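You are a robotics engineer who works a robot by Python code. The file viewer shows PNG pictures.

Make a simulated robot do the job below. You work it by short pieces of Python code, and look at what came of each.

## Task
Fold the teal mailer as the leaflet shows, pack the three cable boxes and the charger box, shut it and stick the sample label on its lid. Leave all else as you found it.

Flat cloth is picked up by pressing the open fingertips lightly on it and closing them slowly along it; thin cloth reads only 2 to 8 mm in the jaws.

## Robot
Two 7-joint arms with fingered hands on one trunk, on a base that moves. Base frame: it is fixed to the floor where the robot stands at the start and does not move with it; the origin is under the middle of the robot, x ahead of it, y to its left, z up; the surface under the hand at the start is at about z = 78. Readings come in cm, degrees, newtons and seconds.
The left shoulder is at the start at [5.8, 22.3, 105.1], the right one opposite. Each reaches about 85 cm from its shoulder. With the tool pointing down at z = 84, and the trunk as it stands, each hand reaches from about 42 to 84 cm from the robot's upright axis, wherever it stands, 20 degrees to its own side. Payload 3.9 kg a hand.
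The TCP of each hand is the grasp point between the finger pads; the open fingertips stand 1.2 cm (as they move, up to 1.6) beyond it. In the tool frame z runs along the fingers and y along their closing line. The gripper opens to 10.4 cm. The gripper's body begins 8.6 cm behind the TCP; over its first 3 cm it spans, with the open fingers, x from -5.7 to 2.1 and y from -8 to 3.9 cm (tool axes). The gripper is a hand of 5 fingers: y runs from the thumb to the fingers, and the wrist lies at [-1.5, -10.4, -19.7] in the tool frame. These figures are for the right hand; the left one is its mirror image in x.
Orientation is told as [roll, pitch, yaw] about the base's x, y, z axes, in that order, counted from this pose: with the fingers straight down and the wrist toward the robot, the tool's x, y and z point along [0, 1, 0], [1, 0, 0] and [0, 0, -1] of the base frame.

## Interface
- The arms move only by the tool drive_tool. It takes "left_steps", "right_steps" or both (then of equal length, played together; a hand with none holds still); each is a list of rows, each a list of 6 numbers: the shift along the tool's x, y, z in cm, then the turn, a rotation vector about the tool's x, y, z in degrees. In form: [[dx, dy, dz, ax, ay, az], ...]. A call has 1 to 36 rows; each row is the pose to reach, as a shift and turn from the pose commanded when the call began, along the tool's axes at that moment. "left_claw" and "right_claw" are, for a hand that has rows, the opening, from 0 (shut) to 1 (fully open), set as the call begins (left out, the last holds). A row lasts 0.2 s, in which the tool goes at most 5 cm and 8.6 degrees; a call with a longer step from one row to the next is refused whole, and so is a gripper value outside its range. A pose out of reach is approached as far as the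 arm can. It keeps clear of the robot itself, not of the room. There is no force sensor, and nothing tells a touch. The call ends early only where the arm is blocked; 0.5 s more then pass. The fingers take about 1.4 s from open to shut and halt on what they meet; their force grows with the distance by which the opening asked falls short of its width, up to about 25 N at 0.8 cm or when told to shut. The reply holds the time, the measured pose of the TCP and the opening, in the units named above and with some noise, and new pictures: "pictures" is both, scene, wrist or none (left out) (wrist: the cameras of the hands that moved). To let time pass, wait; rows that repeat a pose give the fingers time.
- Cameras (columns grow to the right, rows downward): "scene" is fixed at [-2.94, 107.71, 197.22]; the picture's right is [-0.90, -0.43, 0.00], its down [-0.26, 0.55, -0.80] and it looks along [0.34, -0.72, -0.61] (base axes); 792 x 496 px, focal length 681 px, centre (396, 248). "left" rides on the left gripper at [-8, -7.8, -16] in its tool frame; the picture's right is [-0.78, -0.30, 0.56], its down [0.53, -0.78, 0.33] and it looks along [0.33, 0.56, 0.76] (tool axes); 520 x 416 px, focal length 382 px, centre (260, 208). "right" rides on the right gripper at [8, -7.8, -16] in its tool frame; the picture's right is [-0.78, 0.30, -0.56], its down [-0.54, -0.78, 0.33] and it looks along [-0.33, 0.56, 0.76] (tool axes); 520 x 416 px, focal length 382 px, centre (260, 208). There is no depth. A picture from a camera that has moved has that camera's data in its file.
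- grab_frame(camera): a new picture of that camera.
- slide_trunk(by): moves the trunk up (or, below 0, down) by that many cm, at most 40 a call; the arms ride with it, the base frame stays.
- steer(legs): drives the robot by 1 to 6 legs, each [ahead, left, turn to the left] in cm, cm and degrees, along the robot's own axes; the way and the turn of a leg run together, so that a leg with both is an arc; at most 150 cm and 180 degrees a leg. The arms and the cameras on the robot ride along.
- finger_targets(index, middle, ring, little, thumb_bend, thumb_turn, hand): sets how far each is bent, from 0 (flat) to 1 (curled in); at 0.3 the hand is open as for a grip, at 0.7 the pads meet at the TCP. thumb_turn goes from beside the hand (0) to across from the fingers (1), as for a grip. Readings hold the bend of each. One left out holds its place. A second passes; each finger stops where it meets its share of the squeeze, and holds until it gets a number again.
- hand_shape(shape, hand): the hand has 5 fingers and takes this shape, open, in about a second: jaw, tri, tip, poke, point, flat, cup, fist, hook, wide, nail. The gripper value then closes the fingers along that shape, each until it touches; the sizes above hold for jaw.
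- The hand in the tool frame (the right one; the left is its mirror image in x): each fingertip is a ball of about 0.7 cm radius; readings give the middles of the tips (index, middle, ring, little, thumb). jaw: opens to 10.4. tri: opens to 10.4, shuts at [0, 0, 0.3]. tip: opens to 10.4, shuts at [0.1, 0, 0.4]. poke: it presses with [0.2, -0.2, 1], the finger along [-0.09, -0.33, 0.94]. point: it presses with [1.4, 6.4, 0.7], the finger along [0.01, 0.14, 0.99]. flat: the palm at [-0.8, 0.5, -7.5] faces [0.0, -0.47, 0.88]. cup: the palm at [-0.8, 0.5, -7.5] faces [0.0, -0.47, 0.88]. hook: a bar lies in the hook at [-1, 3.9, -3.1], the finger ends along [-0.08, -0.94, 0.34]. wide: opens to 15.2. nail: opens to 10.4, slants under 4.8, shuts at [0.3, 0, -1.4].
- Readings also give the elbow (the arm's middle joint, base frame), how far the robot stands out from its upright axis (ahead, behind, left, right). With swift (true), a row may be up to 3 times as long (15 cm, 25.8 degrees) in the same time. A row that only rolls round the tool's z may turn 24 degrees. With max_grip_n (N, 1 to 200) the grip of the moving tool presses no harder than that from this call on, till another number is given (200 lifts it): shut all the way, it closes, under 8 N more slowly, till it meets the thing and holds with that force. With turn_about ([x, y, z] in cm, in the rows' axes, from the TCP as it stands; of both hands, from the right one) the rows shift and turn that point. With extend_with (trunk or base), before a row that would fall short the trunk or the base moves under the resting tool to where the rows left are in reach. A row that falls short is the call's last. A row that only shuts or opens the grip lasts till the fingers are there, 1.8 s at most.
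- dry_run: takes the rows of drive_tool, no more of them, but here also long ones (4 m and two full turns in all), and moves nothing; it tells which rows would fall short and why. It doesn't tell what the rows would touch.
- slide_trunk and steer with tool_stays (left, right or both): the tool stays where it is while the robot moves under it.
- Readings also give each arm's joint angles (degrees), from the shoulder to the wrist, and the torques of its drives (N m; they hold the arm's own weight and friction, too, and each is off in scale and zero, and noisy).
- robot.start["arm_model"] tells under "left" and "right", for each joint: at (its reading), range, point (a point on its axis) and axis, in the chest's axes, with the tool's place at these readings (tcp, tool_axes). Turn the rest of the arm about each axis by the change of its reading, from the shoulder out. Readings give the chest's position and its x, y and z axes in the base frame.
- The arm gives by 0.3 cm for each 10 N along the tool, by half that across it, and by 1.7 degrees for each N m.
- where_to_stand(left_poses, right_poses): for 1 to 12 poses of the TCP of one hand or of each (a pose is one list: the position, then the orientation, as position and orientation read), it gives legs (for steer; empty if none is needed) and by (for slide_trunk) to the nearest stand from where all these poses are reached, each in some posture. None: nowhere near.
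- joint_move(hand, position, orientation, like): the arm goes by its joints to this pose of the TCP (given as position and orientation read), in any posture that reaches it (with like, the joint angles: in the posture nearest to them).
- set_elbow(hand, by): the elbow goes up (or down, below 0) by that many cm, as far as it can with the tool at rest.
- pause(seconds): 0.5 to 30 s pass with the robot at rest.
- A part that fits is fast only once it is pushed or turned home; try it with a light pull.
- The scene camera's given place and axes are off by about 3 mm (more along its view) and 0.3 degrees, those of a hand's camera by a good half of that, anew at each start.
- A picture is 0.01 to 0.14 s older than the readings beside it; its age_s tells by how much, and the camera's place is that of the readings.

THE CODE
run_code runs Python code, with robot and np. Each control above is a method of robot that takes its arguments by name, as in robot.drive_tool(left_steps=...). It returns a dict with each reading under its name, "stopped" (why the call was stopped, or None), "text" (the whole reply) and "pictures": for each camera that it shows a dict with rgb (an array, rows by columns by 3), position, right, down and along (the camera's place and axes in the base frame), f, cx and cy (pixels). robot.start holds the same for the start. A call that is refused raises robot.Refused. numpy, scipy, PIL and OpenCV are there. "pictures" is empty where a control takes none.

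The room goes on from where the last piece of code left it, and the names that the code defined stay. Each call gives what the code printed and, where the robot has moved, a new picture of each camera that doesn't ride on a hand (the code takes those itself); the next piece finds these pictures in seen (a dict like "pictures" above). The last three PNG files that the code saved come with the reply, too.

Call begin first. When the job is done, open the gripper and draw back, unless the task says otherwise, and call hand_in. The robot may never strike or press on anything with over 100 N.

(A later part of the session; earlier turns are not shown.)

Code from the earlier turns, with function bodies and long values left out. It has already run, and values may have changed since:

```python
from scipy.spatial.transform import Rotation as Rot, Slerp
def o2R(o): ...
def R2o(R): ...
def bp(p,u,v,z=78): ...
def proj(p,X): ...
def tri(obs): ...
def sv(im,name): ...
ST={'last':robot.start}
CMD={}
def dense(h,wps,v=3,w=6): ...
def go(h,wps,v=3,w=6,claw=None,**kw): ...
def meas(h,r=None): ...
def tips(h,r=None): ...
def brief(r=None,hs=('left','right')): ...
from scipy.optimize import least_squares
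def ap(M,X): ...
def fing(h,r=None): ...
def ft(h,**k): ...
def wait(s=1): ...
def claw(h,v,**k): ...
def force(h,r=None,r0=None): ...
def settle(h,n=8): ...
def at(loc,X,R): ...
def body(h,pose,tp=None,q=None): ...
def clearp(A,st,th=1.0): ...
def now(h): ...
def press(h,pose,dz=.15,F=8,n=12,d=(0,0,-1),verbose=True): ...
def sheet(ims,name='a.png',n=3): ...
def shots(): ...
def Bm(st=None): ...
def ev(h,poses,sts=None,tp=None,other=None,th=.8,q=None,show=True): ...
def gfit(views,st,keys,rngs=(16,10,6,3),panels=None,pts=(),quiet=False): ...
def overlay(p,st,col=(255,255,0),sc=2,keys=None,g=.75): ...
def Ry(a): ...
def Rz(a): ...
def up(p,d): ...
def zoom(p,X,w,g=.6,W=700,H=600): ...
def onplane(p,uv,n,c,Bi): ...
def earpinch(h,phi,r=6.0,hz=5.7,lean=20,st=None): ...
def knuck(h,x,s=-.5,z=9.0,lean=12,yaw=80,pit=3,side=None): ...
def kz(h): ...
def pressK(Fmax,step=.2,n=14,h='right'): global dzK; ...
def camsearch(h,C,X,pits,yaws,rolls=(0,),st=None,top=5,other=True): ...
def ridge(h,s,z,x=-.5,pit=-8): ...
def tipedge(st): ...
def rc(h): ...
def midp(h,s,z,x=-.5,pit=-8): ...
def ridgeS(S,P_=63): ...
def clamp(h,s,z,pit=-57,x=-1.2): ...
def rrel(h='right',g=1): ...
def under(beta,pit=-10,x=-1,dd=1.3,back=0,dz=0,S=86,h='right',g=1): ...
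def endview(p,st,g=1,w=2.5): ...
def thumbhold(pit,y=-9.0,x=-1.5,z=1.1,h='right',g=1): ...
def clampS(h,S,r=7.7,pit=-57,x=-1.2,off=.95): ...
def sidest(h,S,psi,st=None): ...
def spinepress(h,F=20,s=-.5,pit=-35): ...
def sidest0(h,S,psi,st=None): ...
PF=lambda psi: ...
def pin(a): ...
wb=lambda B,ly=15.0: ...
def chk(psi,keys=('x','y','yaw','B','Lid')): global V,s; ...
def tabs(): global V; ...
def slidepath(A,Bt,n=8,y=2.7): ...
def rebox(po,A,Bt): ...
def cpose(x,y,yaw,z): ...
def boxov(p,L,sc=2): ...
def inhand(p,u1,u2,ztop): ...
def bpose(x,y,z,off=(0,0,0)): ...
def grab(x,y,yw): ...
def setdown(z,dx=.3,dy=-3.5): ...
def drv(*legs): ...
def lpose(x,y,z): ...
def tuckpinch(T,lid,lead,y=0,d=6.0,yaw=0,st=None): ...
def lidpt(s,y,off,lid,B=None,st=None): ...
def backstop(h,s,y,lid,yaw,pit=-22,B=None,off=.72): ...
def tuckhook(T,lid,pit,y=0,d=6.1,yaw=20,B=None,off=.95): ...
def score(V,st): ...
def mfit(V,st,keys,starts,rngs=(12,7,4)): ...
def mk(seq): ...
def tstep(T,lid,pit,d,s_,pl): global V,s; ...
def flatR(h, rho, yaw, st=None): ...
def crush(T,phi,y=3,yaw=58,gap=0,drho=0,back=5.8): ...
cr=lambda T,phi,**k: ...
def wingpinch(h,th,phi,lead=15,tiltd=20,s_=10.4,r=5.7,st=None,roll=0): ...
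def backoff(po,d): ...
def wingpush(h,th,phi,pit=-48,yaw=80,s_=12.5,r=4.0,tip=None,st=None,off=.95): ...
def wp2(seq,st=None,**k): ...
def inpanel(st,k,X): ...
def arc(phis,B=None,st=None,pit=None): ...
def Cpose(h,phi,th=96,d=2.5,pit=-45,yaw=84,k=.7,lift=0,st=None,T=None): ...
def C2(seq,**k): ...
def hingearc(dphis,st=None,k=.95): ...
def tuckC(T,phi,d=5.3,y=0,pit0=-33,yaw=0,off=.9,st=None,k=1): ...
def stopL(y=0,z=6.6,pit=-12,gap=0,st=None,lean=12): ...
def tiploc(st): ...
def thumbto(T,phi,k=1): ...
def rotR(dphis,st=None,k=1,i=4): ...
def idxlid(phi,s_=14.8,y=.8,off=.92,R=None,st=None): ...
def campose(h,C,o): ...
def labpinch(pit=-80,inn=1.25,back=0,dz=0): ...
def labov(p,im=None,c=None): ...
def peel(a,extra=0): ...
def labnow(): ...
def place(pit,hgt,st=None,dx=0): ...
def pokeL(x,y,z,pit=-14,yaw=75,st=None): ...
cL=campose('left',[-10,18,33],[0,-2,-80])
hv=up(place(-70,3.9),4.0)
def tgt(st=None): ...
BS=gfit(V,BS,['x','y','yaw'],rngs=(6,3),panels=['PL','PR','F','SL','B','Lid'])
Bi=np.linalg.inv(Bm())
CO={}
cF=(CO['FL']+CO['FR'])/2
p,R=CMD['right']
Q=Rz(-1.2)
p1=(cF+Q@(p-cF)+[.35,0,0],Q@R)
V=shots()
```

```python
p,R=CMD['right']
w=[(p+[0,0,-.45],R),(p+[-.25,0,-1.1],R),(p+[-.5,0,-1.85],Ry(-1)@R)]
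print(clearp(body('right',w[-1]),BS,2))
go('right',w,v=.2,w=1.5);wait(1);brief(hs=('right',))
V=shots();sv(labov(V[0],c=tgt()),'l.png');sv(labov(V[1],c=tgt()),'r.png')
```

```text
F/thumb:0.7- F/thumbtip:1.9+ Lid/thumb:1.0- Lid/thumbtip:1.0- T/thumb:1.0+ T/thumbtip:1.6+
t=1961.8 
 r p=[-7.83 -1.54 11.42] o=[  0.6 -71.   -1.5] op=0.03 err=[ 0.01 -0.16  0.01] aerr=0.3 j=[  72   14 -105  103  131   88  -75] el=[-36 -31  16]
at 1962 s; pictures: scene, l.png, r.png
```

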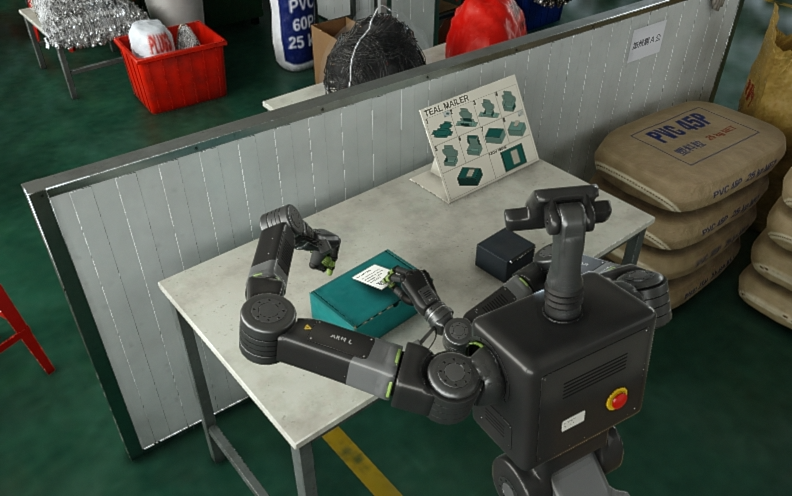

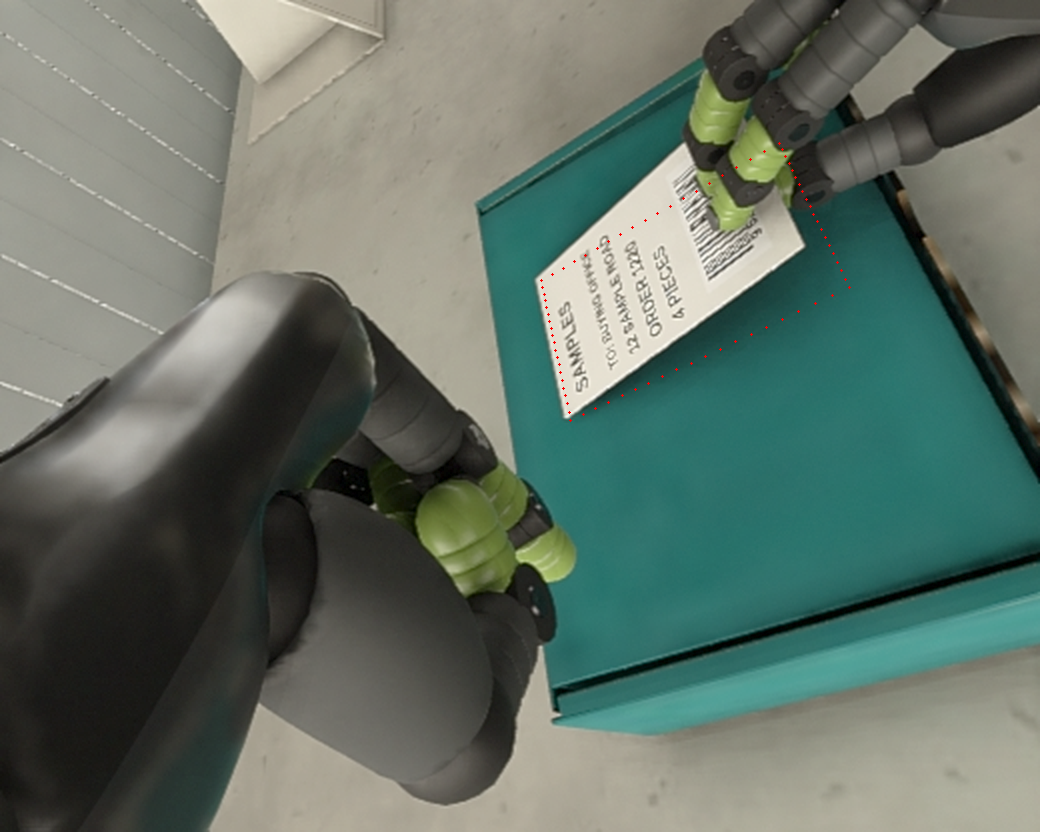

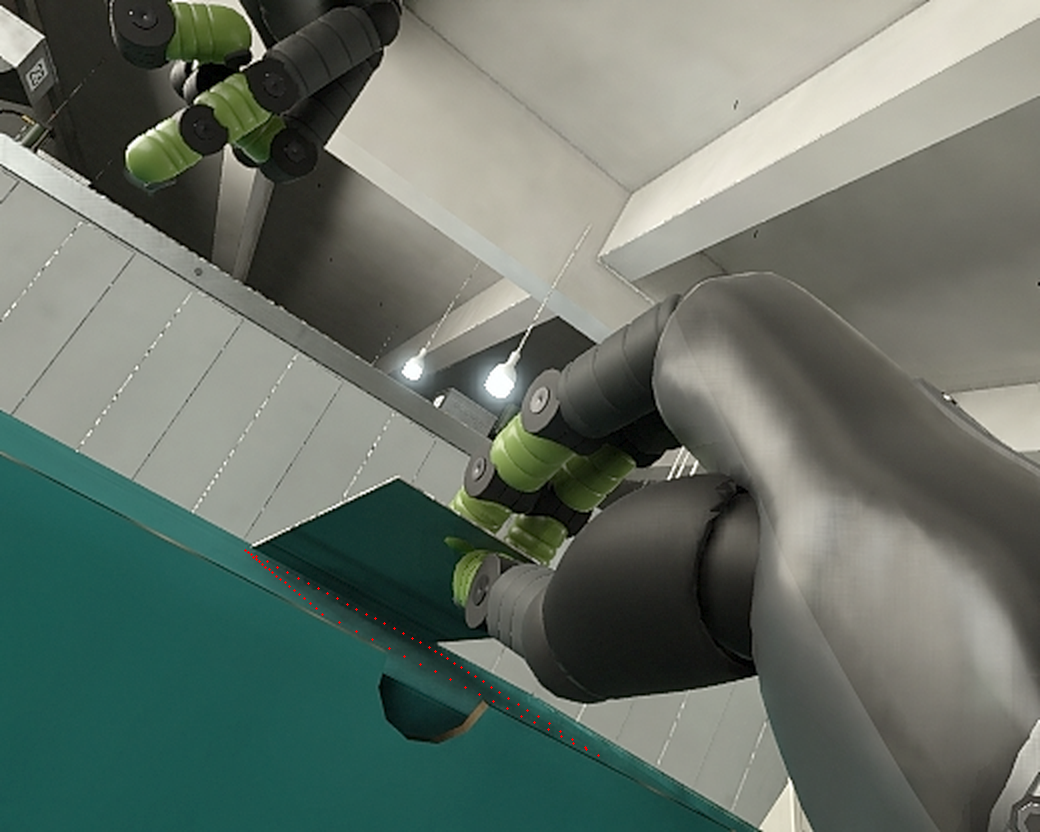

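```python
pk=pokeL(5.0,-2.05,9.3,pit=-12,yaw=78)
w=[up(pk,[.5,2,5]),up(pk,1.0)]
ev('left',dense('left',w+[pk],3,8),BS,th=1,other=now('right'))
go('left',w,v=1,w=3);err=meas('left')[0]-CMD['left'][0];print(err)
pk=up(pk,-err*[.7,.7,0])
f=press('left',up(pk,.2),dz=.12,F=4,n=8)
V=shots();sv(labov(V[0],c=tgt()),'l.png');sv(labov(V[1],c=tgt()),'r.png');fing('left')
```

```text
0 [ 96  45 -79  78 111 -66 -37] e=0.0 |   (10.9, 'indextip', 'indextip')
  1 [ 88  41 -67  76 103 -68 -35] e=0.0 |   (9.3, 'indextip', 'indextip')
  2 [ 83  37 -60  75  97 -68 -34] e=0.0 |   (8.3, 'indextip', 'indextip')
  3 [ 80  32 -55  73  93 -67 -33] e=0.0 |   (8.0, 'indextip', 'indextip')
  4 [ 76  31 -53  73  90 -66 -33] e=0.0 |   (7.0, 'thumb', 'indextip')
  5 [ 74  29 -52  73  87 -65 -34] e=0.0 |   (5.8, 'thumb', 'indextip')
  6 [ 72  29 -51  73  86 -65 -34] e=0.0 | Lid/indextip:0.3-  (5.6, 'thumb', 'indextip')
[-0.07  0.25 -0.12]
  0.12 [-0.16 -0.02  0.12] [ 9.52 14.38 15.   15.67 13.67] [-0.8  -0.39  1.34]
  0.24 [-0.02 -0.02  0.31] [ 9.62 14.45 15.07 15.74 13.74] [-1.21  0.17  2.94]
  0.36 [-0.01 -0.03  0.42] [ 9.61 14.44 15.06 15.72 13.72] [-0.92  0.1   4.32]
left poke op 0.01 bend [0.71, 0.93, 0.95, 0.96, 1.0, 1.0] tips [[-0.15, 0.05, 0.24], [0.9, -0.37, -4.79], [2.48, -0.76, -5.51], [3.63, -0.76, -6.19], [-0.58, -0.22, -4.03]]
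at 1969 s; pictures: scene, l.png, r.png
```

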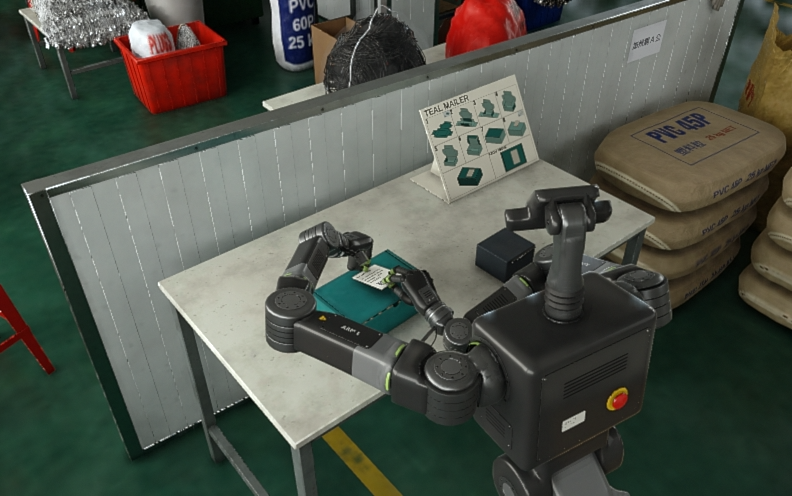

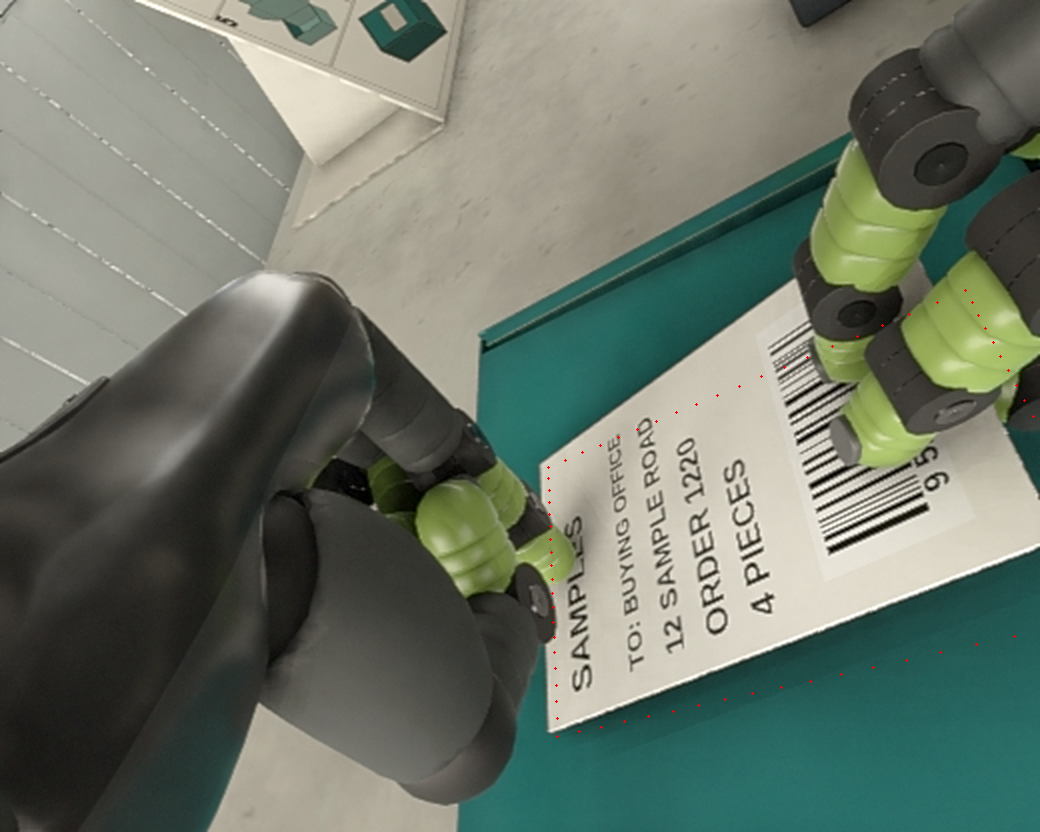

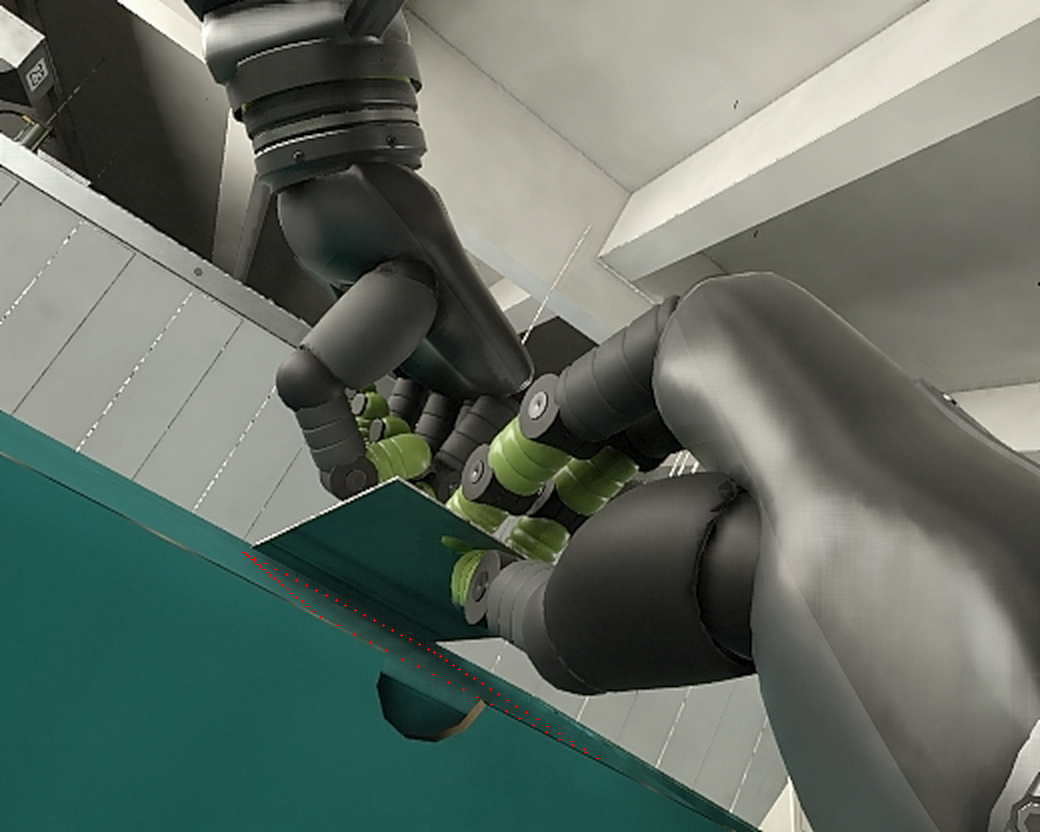

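```python
ft('right',index=.55,middle=.55);settle('right');fing('right')
p,R=CMD['right'];go('right',[(p+[-.7,0,0],R)],v=.15);wait(.5)
print(force('left',None,ST['r0left']),tips('left')[0],tips('right')[4])
V=shots();sv(labov(V[0],c=tgt()),'l.png');sv(labov(V[1],c=tgt()),'r.png')
```

```text
right fingers op 1.87 bend [0.56, 0.57, 1.0, 1.0, 0.73, 1.0] tips [[1.3, 2.5, 0.47], [-0.88, 2.45, 0.43], [-2.53, -0.42, -6.45], [-3.56, -0.51, -7.01], [0.0, -0.62, 0.35]]
[-0.5  -1.72  1.76] [ 0.86 -1.11  9.34] [-8.36 -1.42 10.74]
at 1975 s; pictures: scene, l.png, r.png
```

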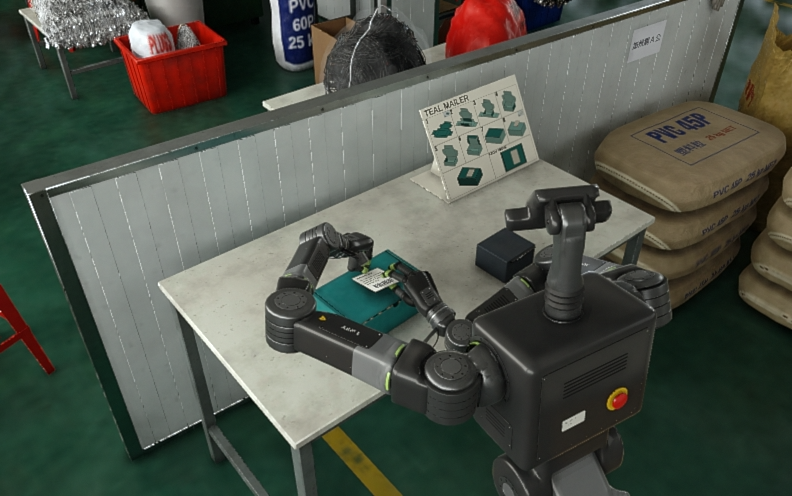

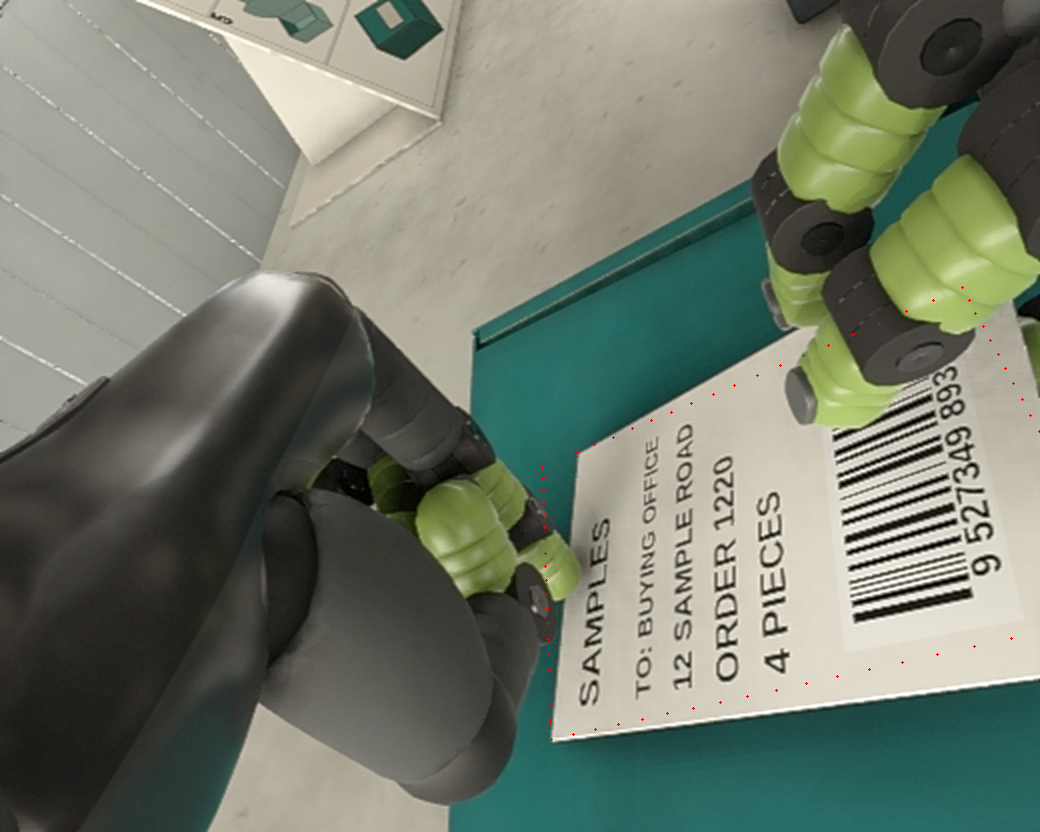

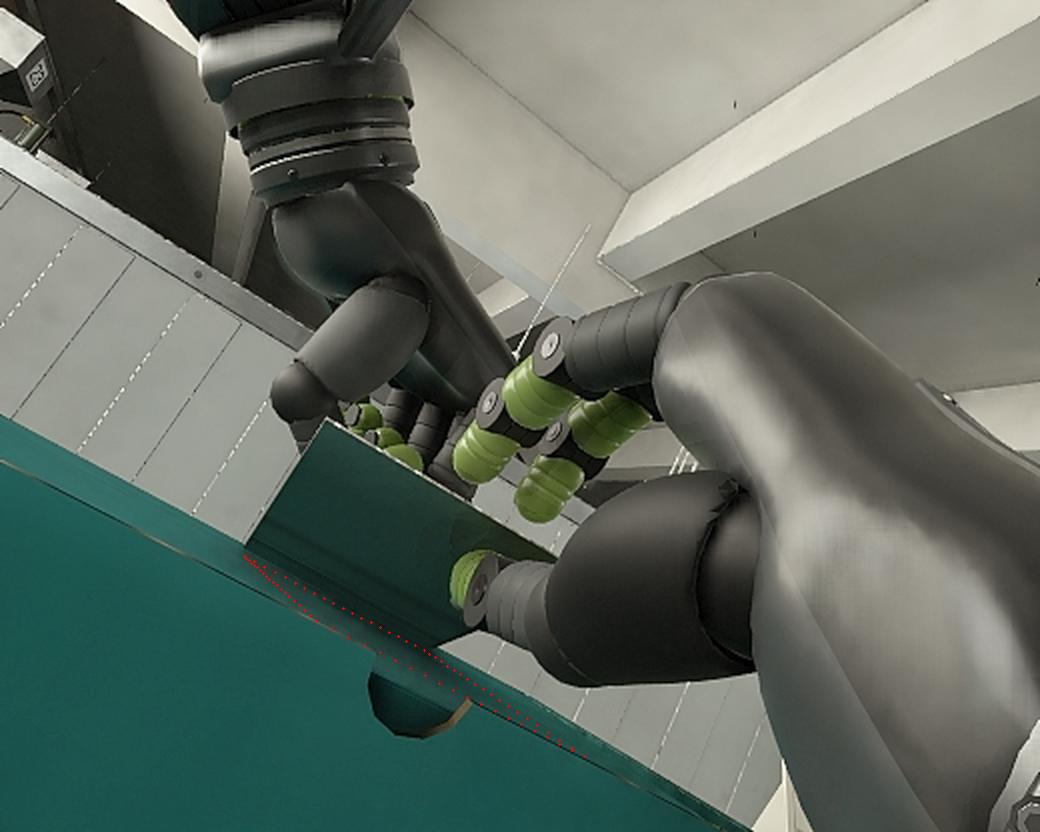

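```python
CO={}
for n,(a,b) in dict(FL=((553,741),(245,544)),FR=((577,453),(424,652))).items():
    X,e=tri([(V[0],a[0]/2,a[1]/2),(V[1],b[0]/2,b[1]/2)]);CO[n]=X;print(n,np.round(ap(Bi,X),2),np.round(e,2),np.round(ap(Bi,bp(V[0],a[0]/2,a[1]/2,8.5)),2))
def fitlab(obs,edges=(),x0=None):
    Cn=dict(FL=[5.72,3.81,0],FR=[5.72,-3.81,0],NR=[-5.72,-3.81,0],NL=[-5.72,3.81,0])
    def cs(x):
        R=Rot.from_euler('ZYX',x[3:],degrees=True).as_matrix();return {k:ap(Bm(),x[:3]+R@np.array(v)) for k,v in Cn.items()}
    def res(x):
        c=cs(x);r=[proj(p,c[k])-np.array(u)/2 for p,k,u in obs]
        for p,k1,k2,u in edges:
            a,b=proj(p,c[k1]),proj(p,c[k2]);d=(b-a)/np.linalg.norm(b-a);w=np.array(u)/2-a;r.append([d[0]*w[1]-d[1]*w[0]])
        return np.concatenate(r)
    o=least_squares(res,[0,-2,10,0,15,0] if x0 is None else x0);print('centre',np.round(o.x[:3],2),'yaw,pitch,roll',np.round(o.x[3:],1),'rms %.1f'%np.sqrt(np.mean(o.fun**2)))
    return o.x,cs(o.x)
xL,cL_=fitlab([(V[0],'FL',(553,741)),(V[0],'FR',(577,453)),(V[1],'FL',(245,544)),(V[1],'FR',(424,652)),(V[1],'NL',(326,419))],[(V[0],'FL','NL',(1038,681)),(V[0],'FR','NR',(790,331)),(V[0],'NL','NR',(1018,318)),(V[1],'NL','NR',(545,553))])
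print({k:np.round(ap(Bi,v),2).tolist() for k,v in cL_.items()});print('thumb',ap(Bi,tips('right')[4]),'left tip',ap(Bi,tips('left')[0]))
sheet([zoom(V[0],ap(Bm(),[5,-2,8.7]),6,.9,700,600),zoom(V[1],ap(Bm(),[-1,-2,10]),14,.6,700,600)],'a.png',2)
```

```text
FL [5.44 1.97 8.72] [0.04 0.04] [5.59 1.86 8.5 ]
FR [ 4.5  -5.52  8.42] [0.2 0.2] [ 4.44 -5.7   8.5 ]
centre [-0.35 -0.97 10.32] yaw,pitch,roll [-9.  18.   0.5] rms 1.7
{'FL': [5.63, 1.94, 8.58], 'FR': [4.41, -5.58, 8.52], 'NR': [-6.33, -3.88, 12.05], 'NL': [-5.12, 3.65, 12.12]}
thumb [-4.5  -1.88 10.74] left tip [ 4.72 -1.68  9.34]
at 1975 s; pictures: a.png
```

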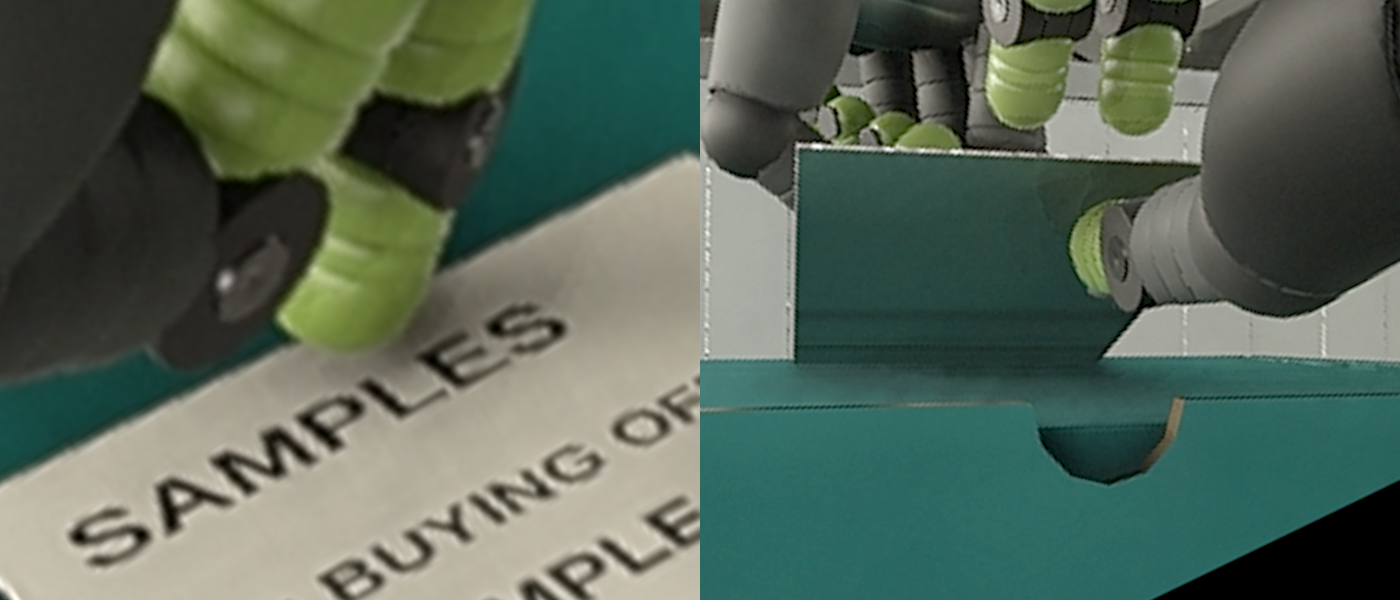

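```python
ft('right',index=.66,middle=.66);settle('right');claw('right',0,max_grip_n=6);settle('right');fing('right')
V0=shots()
go('left',[up(CMD['left'],1.5)],v=.4)
r0=ST['last'];go('right',[up(CMD['right'],1.6)],v=.25);print(force('right',None,r0));wait(1)
go('left',[up(CMD['left'],[0,3,3]),campose('left',[-9,15,29],[0,-4,-80])],v=1,w=3)
V=shots();sv(labov(V0[0],c=tgt()),'a.png');sv(labov(V[0],c=tgt()),'l.png');sv(labov(V[1],c=tgt()),'r.png')
```

```text
right tri op 0.05 bend [0.69, 0.7, 1.0, 1.0, 0.7, 1.0] tips [[0.85, 0.68, 0.39], [-0.91, 0.62, 0.41], [-2.51, -0.54, -6.51], [-3.71, -0.52, -7.05], [0.1, -0.42, 0.31]]
[-1.05  0.23 -0.36]
at 1987 s; pictures: scene, a.png, l.png, r.png
```

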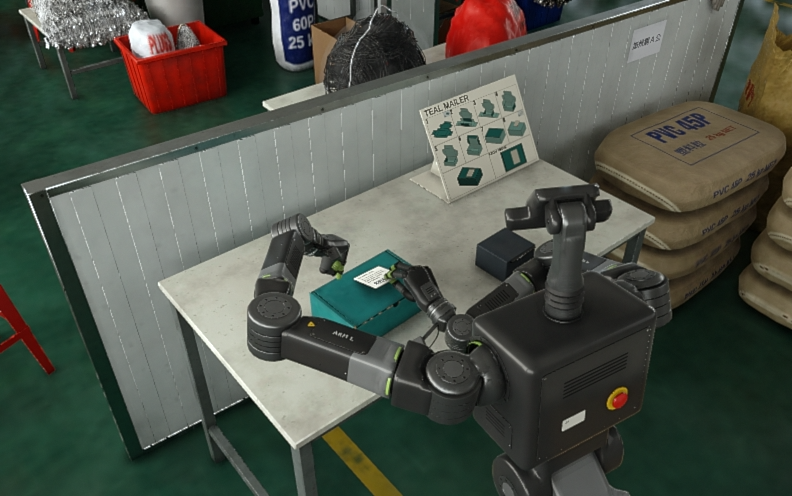

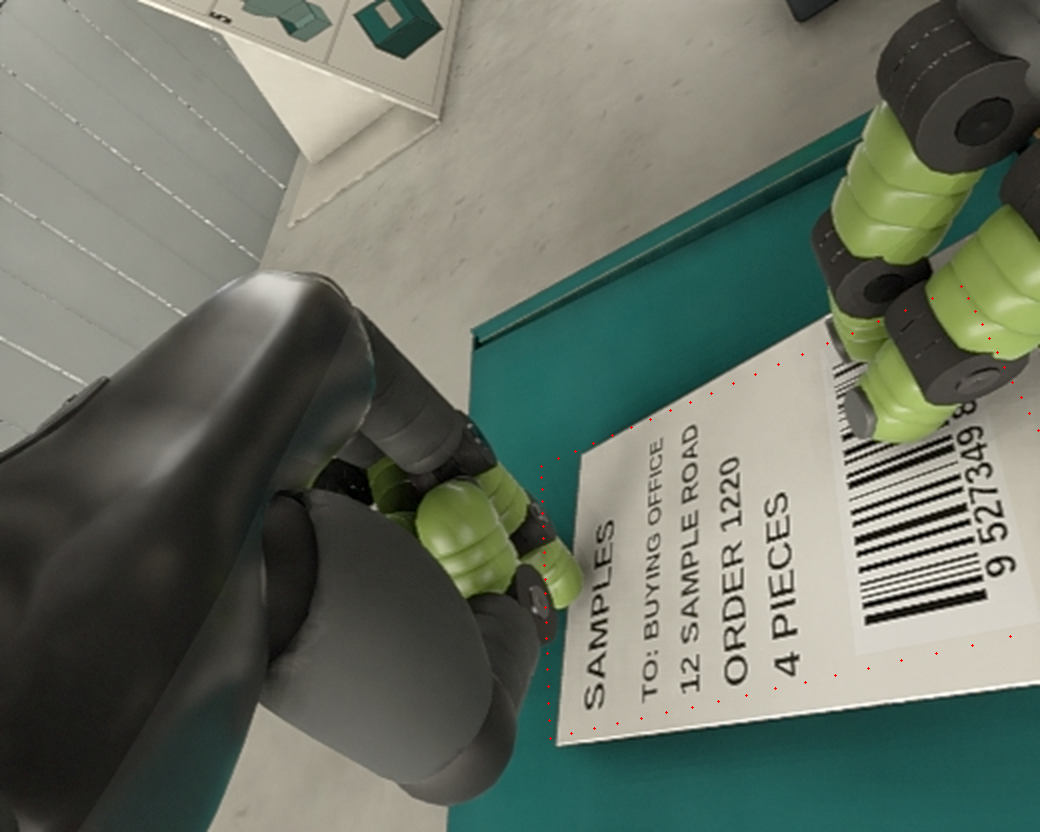

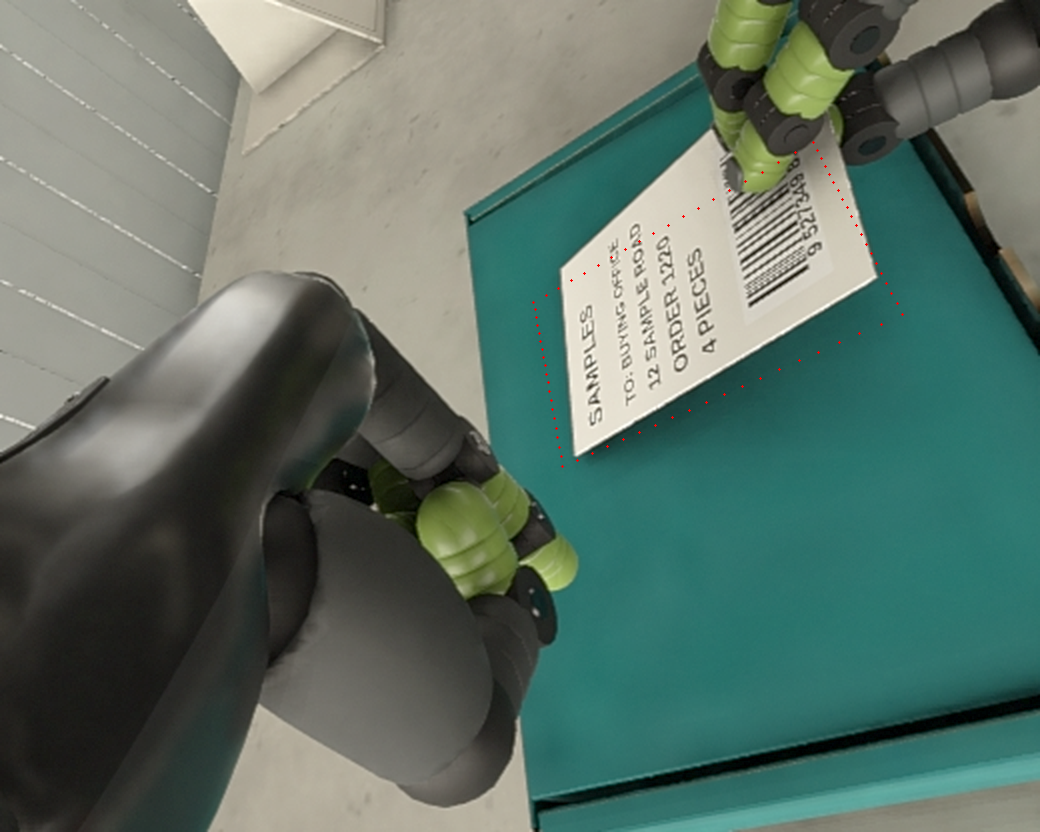

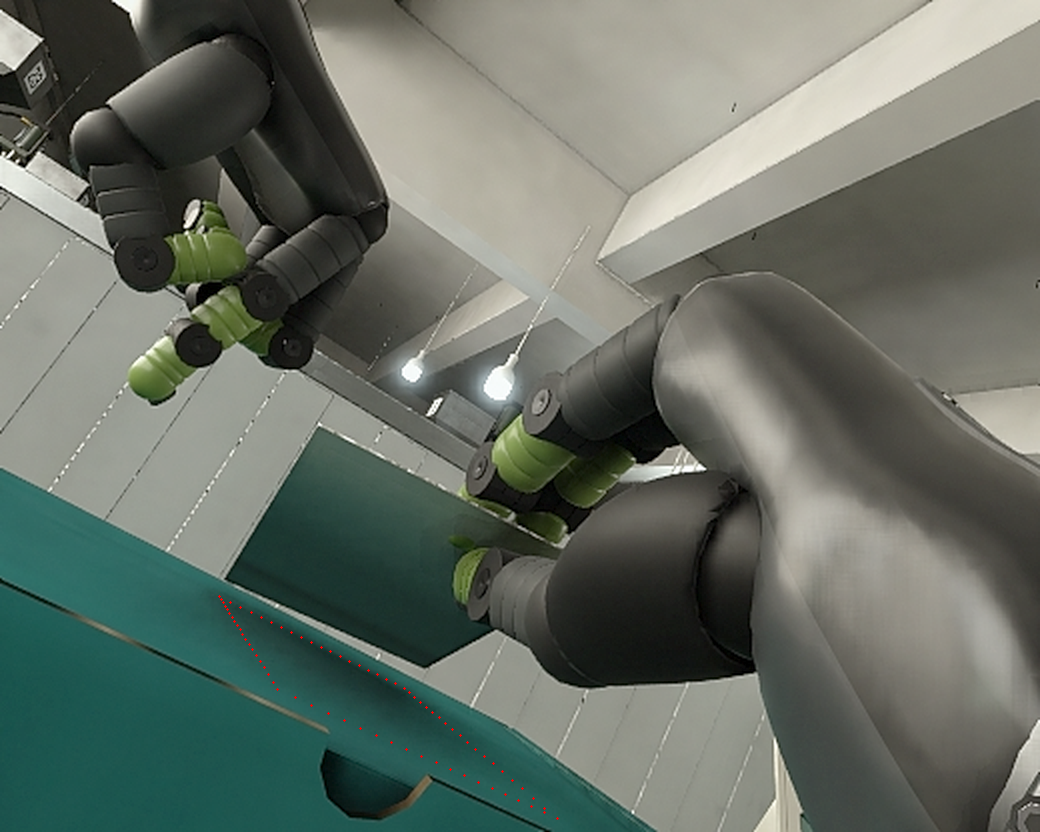

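```python
xL,cL_=fitlab([(V[0],'FL',(575,456)),(V[0],'FR',(559,270)),(V[0],'NL',(877,277)),(V[1],'FL',(225,579)),(V[1],'FR',(426,668)),(V[1],'NL',(319,426))],[(V[0],'FR','NR',(712,128)),(V[0],'NL','NR',(832,130)),(V[1],'NL','NR',(556,546))])
print({k:np.round(ap(Bi,v),2).tolist() for k,v in cL_.items()});print('thumb',ap(Bi,tips('right')[4]))
for u,v in [(470,221),(536,808),(915,140),(1036,340)]: print((u,v),np.round(ap(Bi,bp(V[0],u/2,v/2,8.35)),2))
fing('left');brief()
```

```text
centre [-0.81 -0.84 11.43] yaw,pitch,roll [-9.6 22.8 -4. ] rms 0.6
{'FL': [4.93, 2.04, 8.97], 'FR': [3.86, -5.49, 9.47], 'NR': [-6.54, -3.73, 13.9], 'NL': [-5.47, 3.8, 13.4]}
thumb [-4.72 -2.02 12.25]
(470, 221) [  8.28 -12.45   8.35]
(536, 808) [ 8.54 11.95  8.35]
(915, 140) [-8.26 -3.78  8.35]
(1036, 340) [-8.13  4.07  8.35]
left poke op 0.01 bend [0.71, 0.93, 0.95, 0.96, 1.0, 1.0] tips [[-0.32, -0.23, 0.18], [0.9, -0.37, -4.79], [2.48, -0.76, -5.51], [3.63, -0.76, -6.19], [-0.56, -0.42, -4.11]]
t=1986.6 
 l p=[ 0.41  7.7  13.55] o=[  0.   -4.1 -79.8] op=0.01 err=[-0.01  0.08 -0.03] aerr=0.2 j=[ 106   44 -101   77  124  -54  -44] el=[-23  40  34]
 r p=[-8.69 -1.47 12.83] o=[  0.5 -70.9  -1.4] op=0.05 err=[-0.16 -0.1  -0.18] aerr=0.3 j=[  73   14 -105  106  133   90  -77] el=[-35 -32  17]
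at 1987 s; pictures: none, as the robot has not moved
```

```python
TGX,TGY,TGA=5.62,-2.28,-.65
def tgt(st=None): return ap(Bm(),(np.array([[5.72,3.81,0],[5.72,-3.81,0],[-5.72,-3.81,0],[-5.72,3.81,0]])+[TGX-5.72,0,0])@Rz(TGA).T+[0,TGY+.06,8.42])
Rb=Bm()[:3,:3];Rl=Rb@Rot.from_euler('ZYX',xL[3:],degrees=True).as_matrix()
Rt=Rb@Rot.from_euler('ZYX',[TGA,xL[4],0],degrees=True).as_matrix();Q=Rt@Rl.T
cF=(cL_['FL']+cL_['FR'])/2;cT=ap(Bm(),[TGX,TGY,8.5]);pm,Rm=meas('right')
Ph=(cT+Q@(pm-cF),Q@CMD['right'][1])     # hand pose with the far edge on the lid
print(np.round(Ph[0],2),R2o(Ph[1]))
def lowered(a,hp):
    ey=Rt[:,1];X=Ph[0]+Ph[1]@[0,0,.35]
    return at([0,0,.35],cT+Rot.from_rotvec(-ey*np.radians(a)).as_matrix()@(X-cT),Rot.from_rotvec(ey*np.radians(hp)).as_matrix()@Ph[1])
for a,hp in [(5,2),(9,5),(10.5,7)]:
    po=lowered(a,hp);print(a,hp,np.round(po[0],2),np.round(R2o(po[1])),clearp(body('right',po),BS,1.3))
go('right',[up(CMD['right'],.6),up(Ph,1.2),up(Ph,.55)],v=.3,w=1.5);wait(1)
V=shots();sv(labov(V[0],c=tgt()),'l.png');sv(labov(V[1],c=tgt()),'r.png');brief(hs=('right',))
```

```text
[-7.35 -3.43 12.  ] [ 11.46 -71.13  -4.1 ]
5 2 [-7.6  -3.43 11.23] [ 11. -69.  -4.] F/thumb:0.9+ Lid/thumb:1.0- Lid/thumbtip:1.1- T/thumb:1.1+
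9 5 [-7.76 -3.43 10.61] [ 11. -66.  -3.] F/thumb:0.5- Lid/thumb:0.5- Lid/thumbtip:0.6- T/thumb:0.7+ T/thumbtip:1.2+
10.5 7 [-7.8  -3.43 10.38] [ 10. -64.  -3.] F/thumb:0.5- Lid/thumb:0.4- Lid/thumbtip:0.4- T/thumb:0.6+ T/thumbtip:1.1+
t=1990.6 
 r p=[-7.43 -3.55 12.46] o=[ 10.5 -71.   -3.2] op=0.05 err=[-0.08 -0.12 -0.09] aerr=0.3 j=[  74   21 -106  106  129   79  -66] el=[-37 -35  18]
at 1991 s; pictures: scene, l.png, r.png
```

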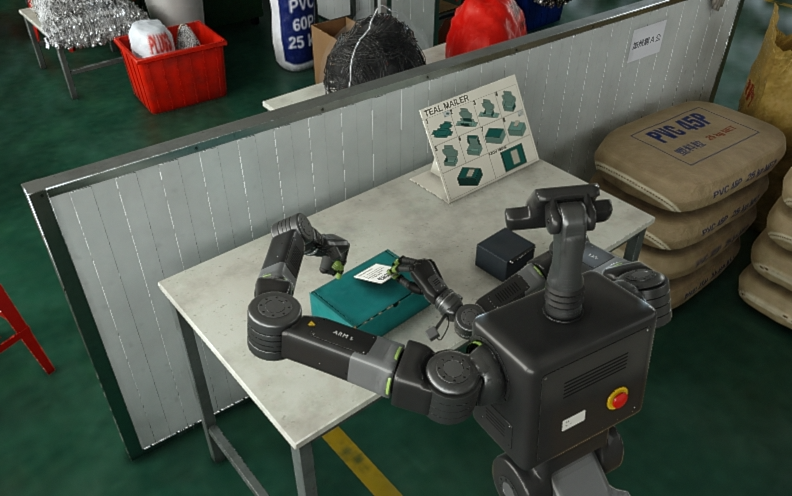

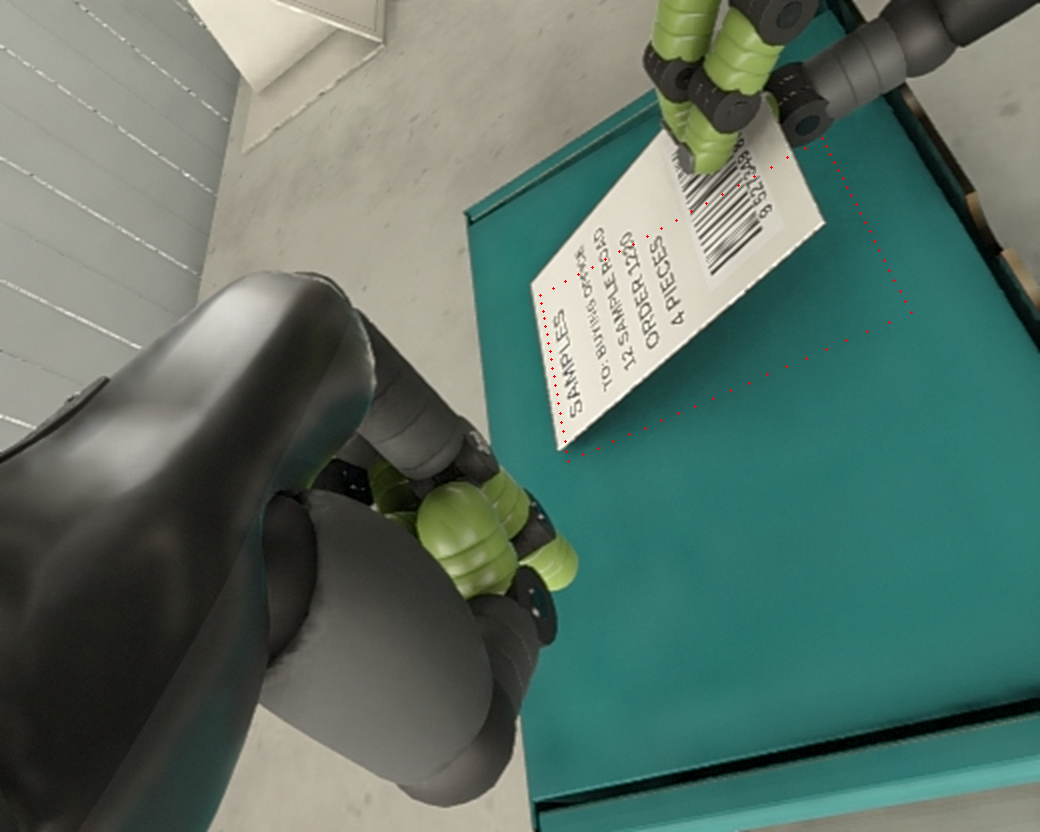

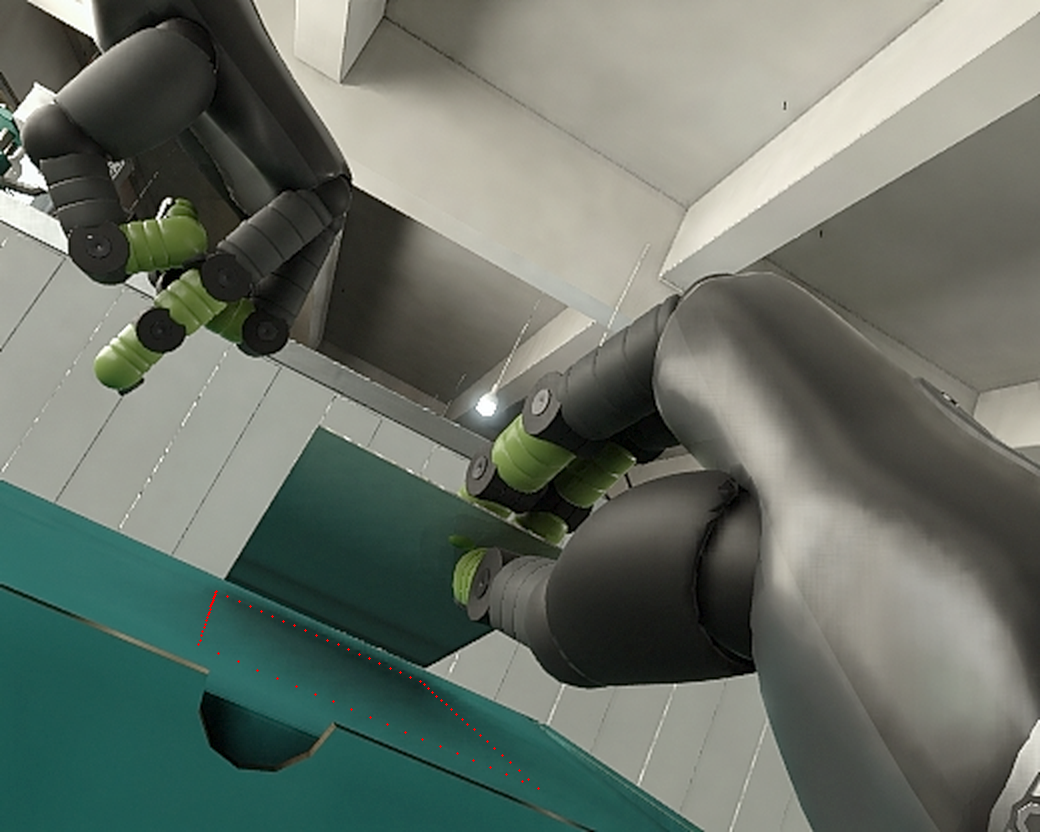

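```python
err=meas('right')[0]-CMD['right'][0]
go('right',[up(Ph,[.03,.08,0]),up(lowered(5,2),[.03,.08,0]),up(lowered(9,5),[.03,.08,.05])],v=.2,w=1);wait(1);brief(hs=('right',))
V=shots();sv(labov(V[0],c=tgt()),'l.png');sv(labov(V[1],c=tgt()),'r.png')
for pit in (-34,-40,-46):
    pk=pokeL(4.5,-2.3,9.5,pit=pit,yaw=80);print(pit);ev('left',[up(pk,3),pk],BS,th=2,other=now('right'))
```

```text
t=1994.3 
 r p=[-7.75 -3.54 10.53] o=[ 10.7 -66.2  -3.3] op=0.05 err=[-0.02 -0.19 -0.13] aerr=0.1 j=[  74   22 -106  107  134   79  -66] el=[-37 -35  18]
-34
  0 [ 72  39 -60  77 119 -43 -54] e=0.0 |   (6.6, 'indextip', 'indextip')
  1 [ 62  34 -47  76 108 -49 -55] e=0.0 | Lid/thumb:2.0- Lid/indextip:0.5-  (6.3, 'index', 'indextip')
-40
  0 [ 66  38 -53  77 122 -43 -61] e=0.0 |   (6.6, 'indextip', 'indextip')
  1 [ 56  32 -40  75 110 -49 -61] e=0.0 | Lid/thumb:1.5- Lid/thumbtip:1.6- Lid/indextip:0.5-  (6.3, 'index', 'indextip')
-46
  0 [ 60  36 -46  77 125 -43 -68] e=0.0 |   (6.6, 'indextip', 'indextip')
  1 [ 51  29 -32  74 112 -51 -67] e=0.0 | Lid/thumb:0.8- Lid/thumbtip:1.1- Lid/indextip:0.5-  (6.3, 'index', 'indextip')
at 1994 s; pictures: scene, l.png, r.png
```

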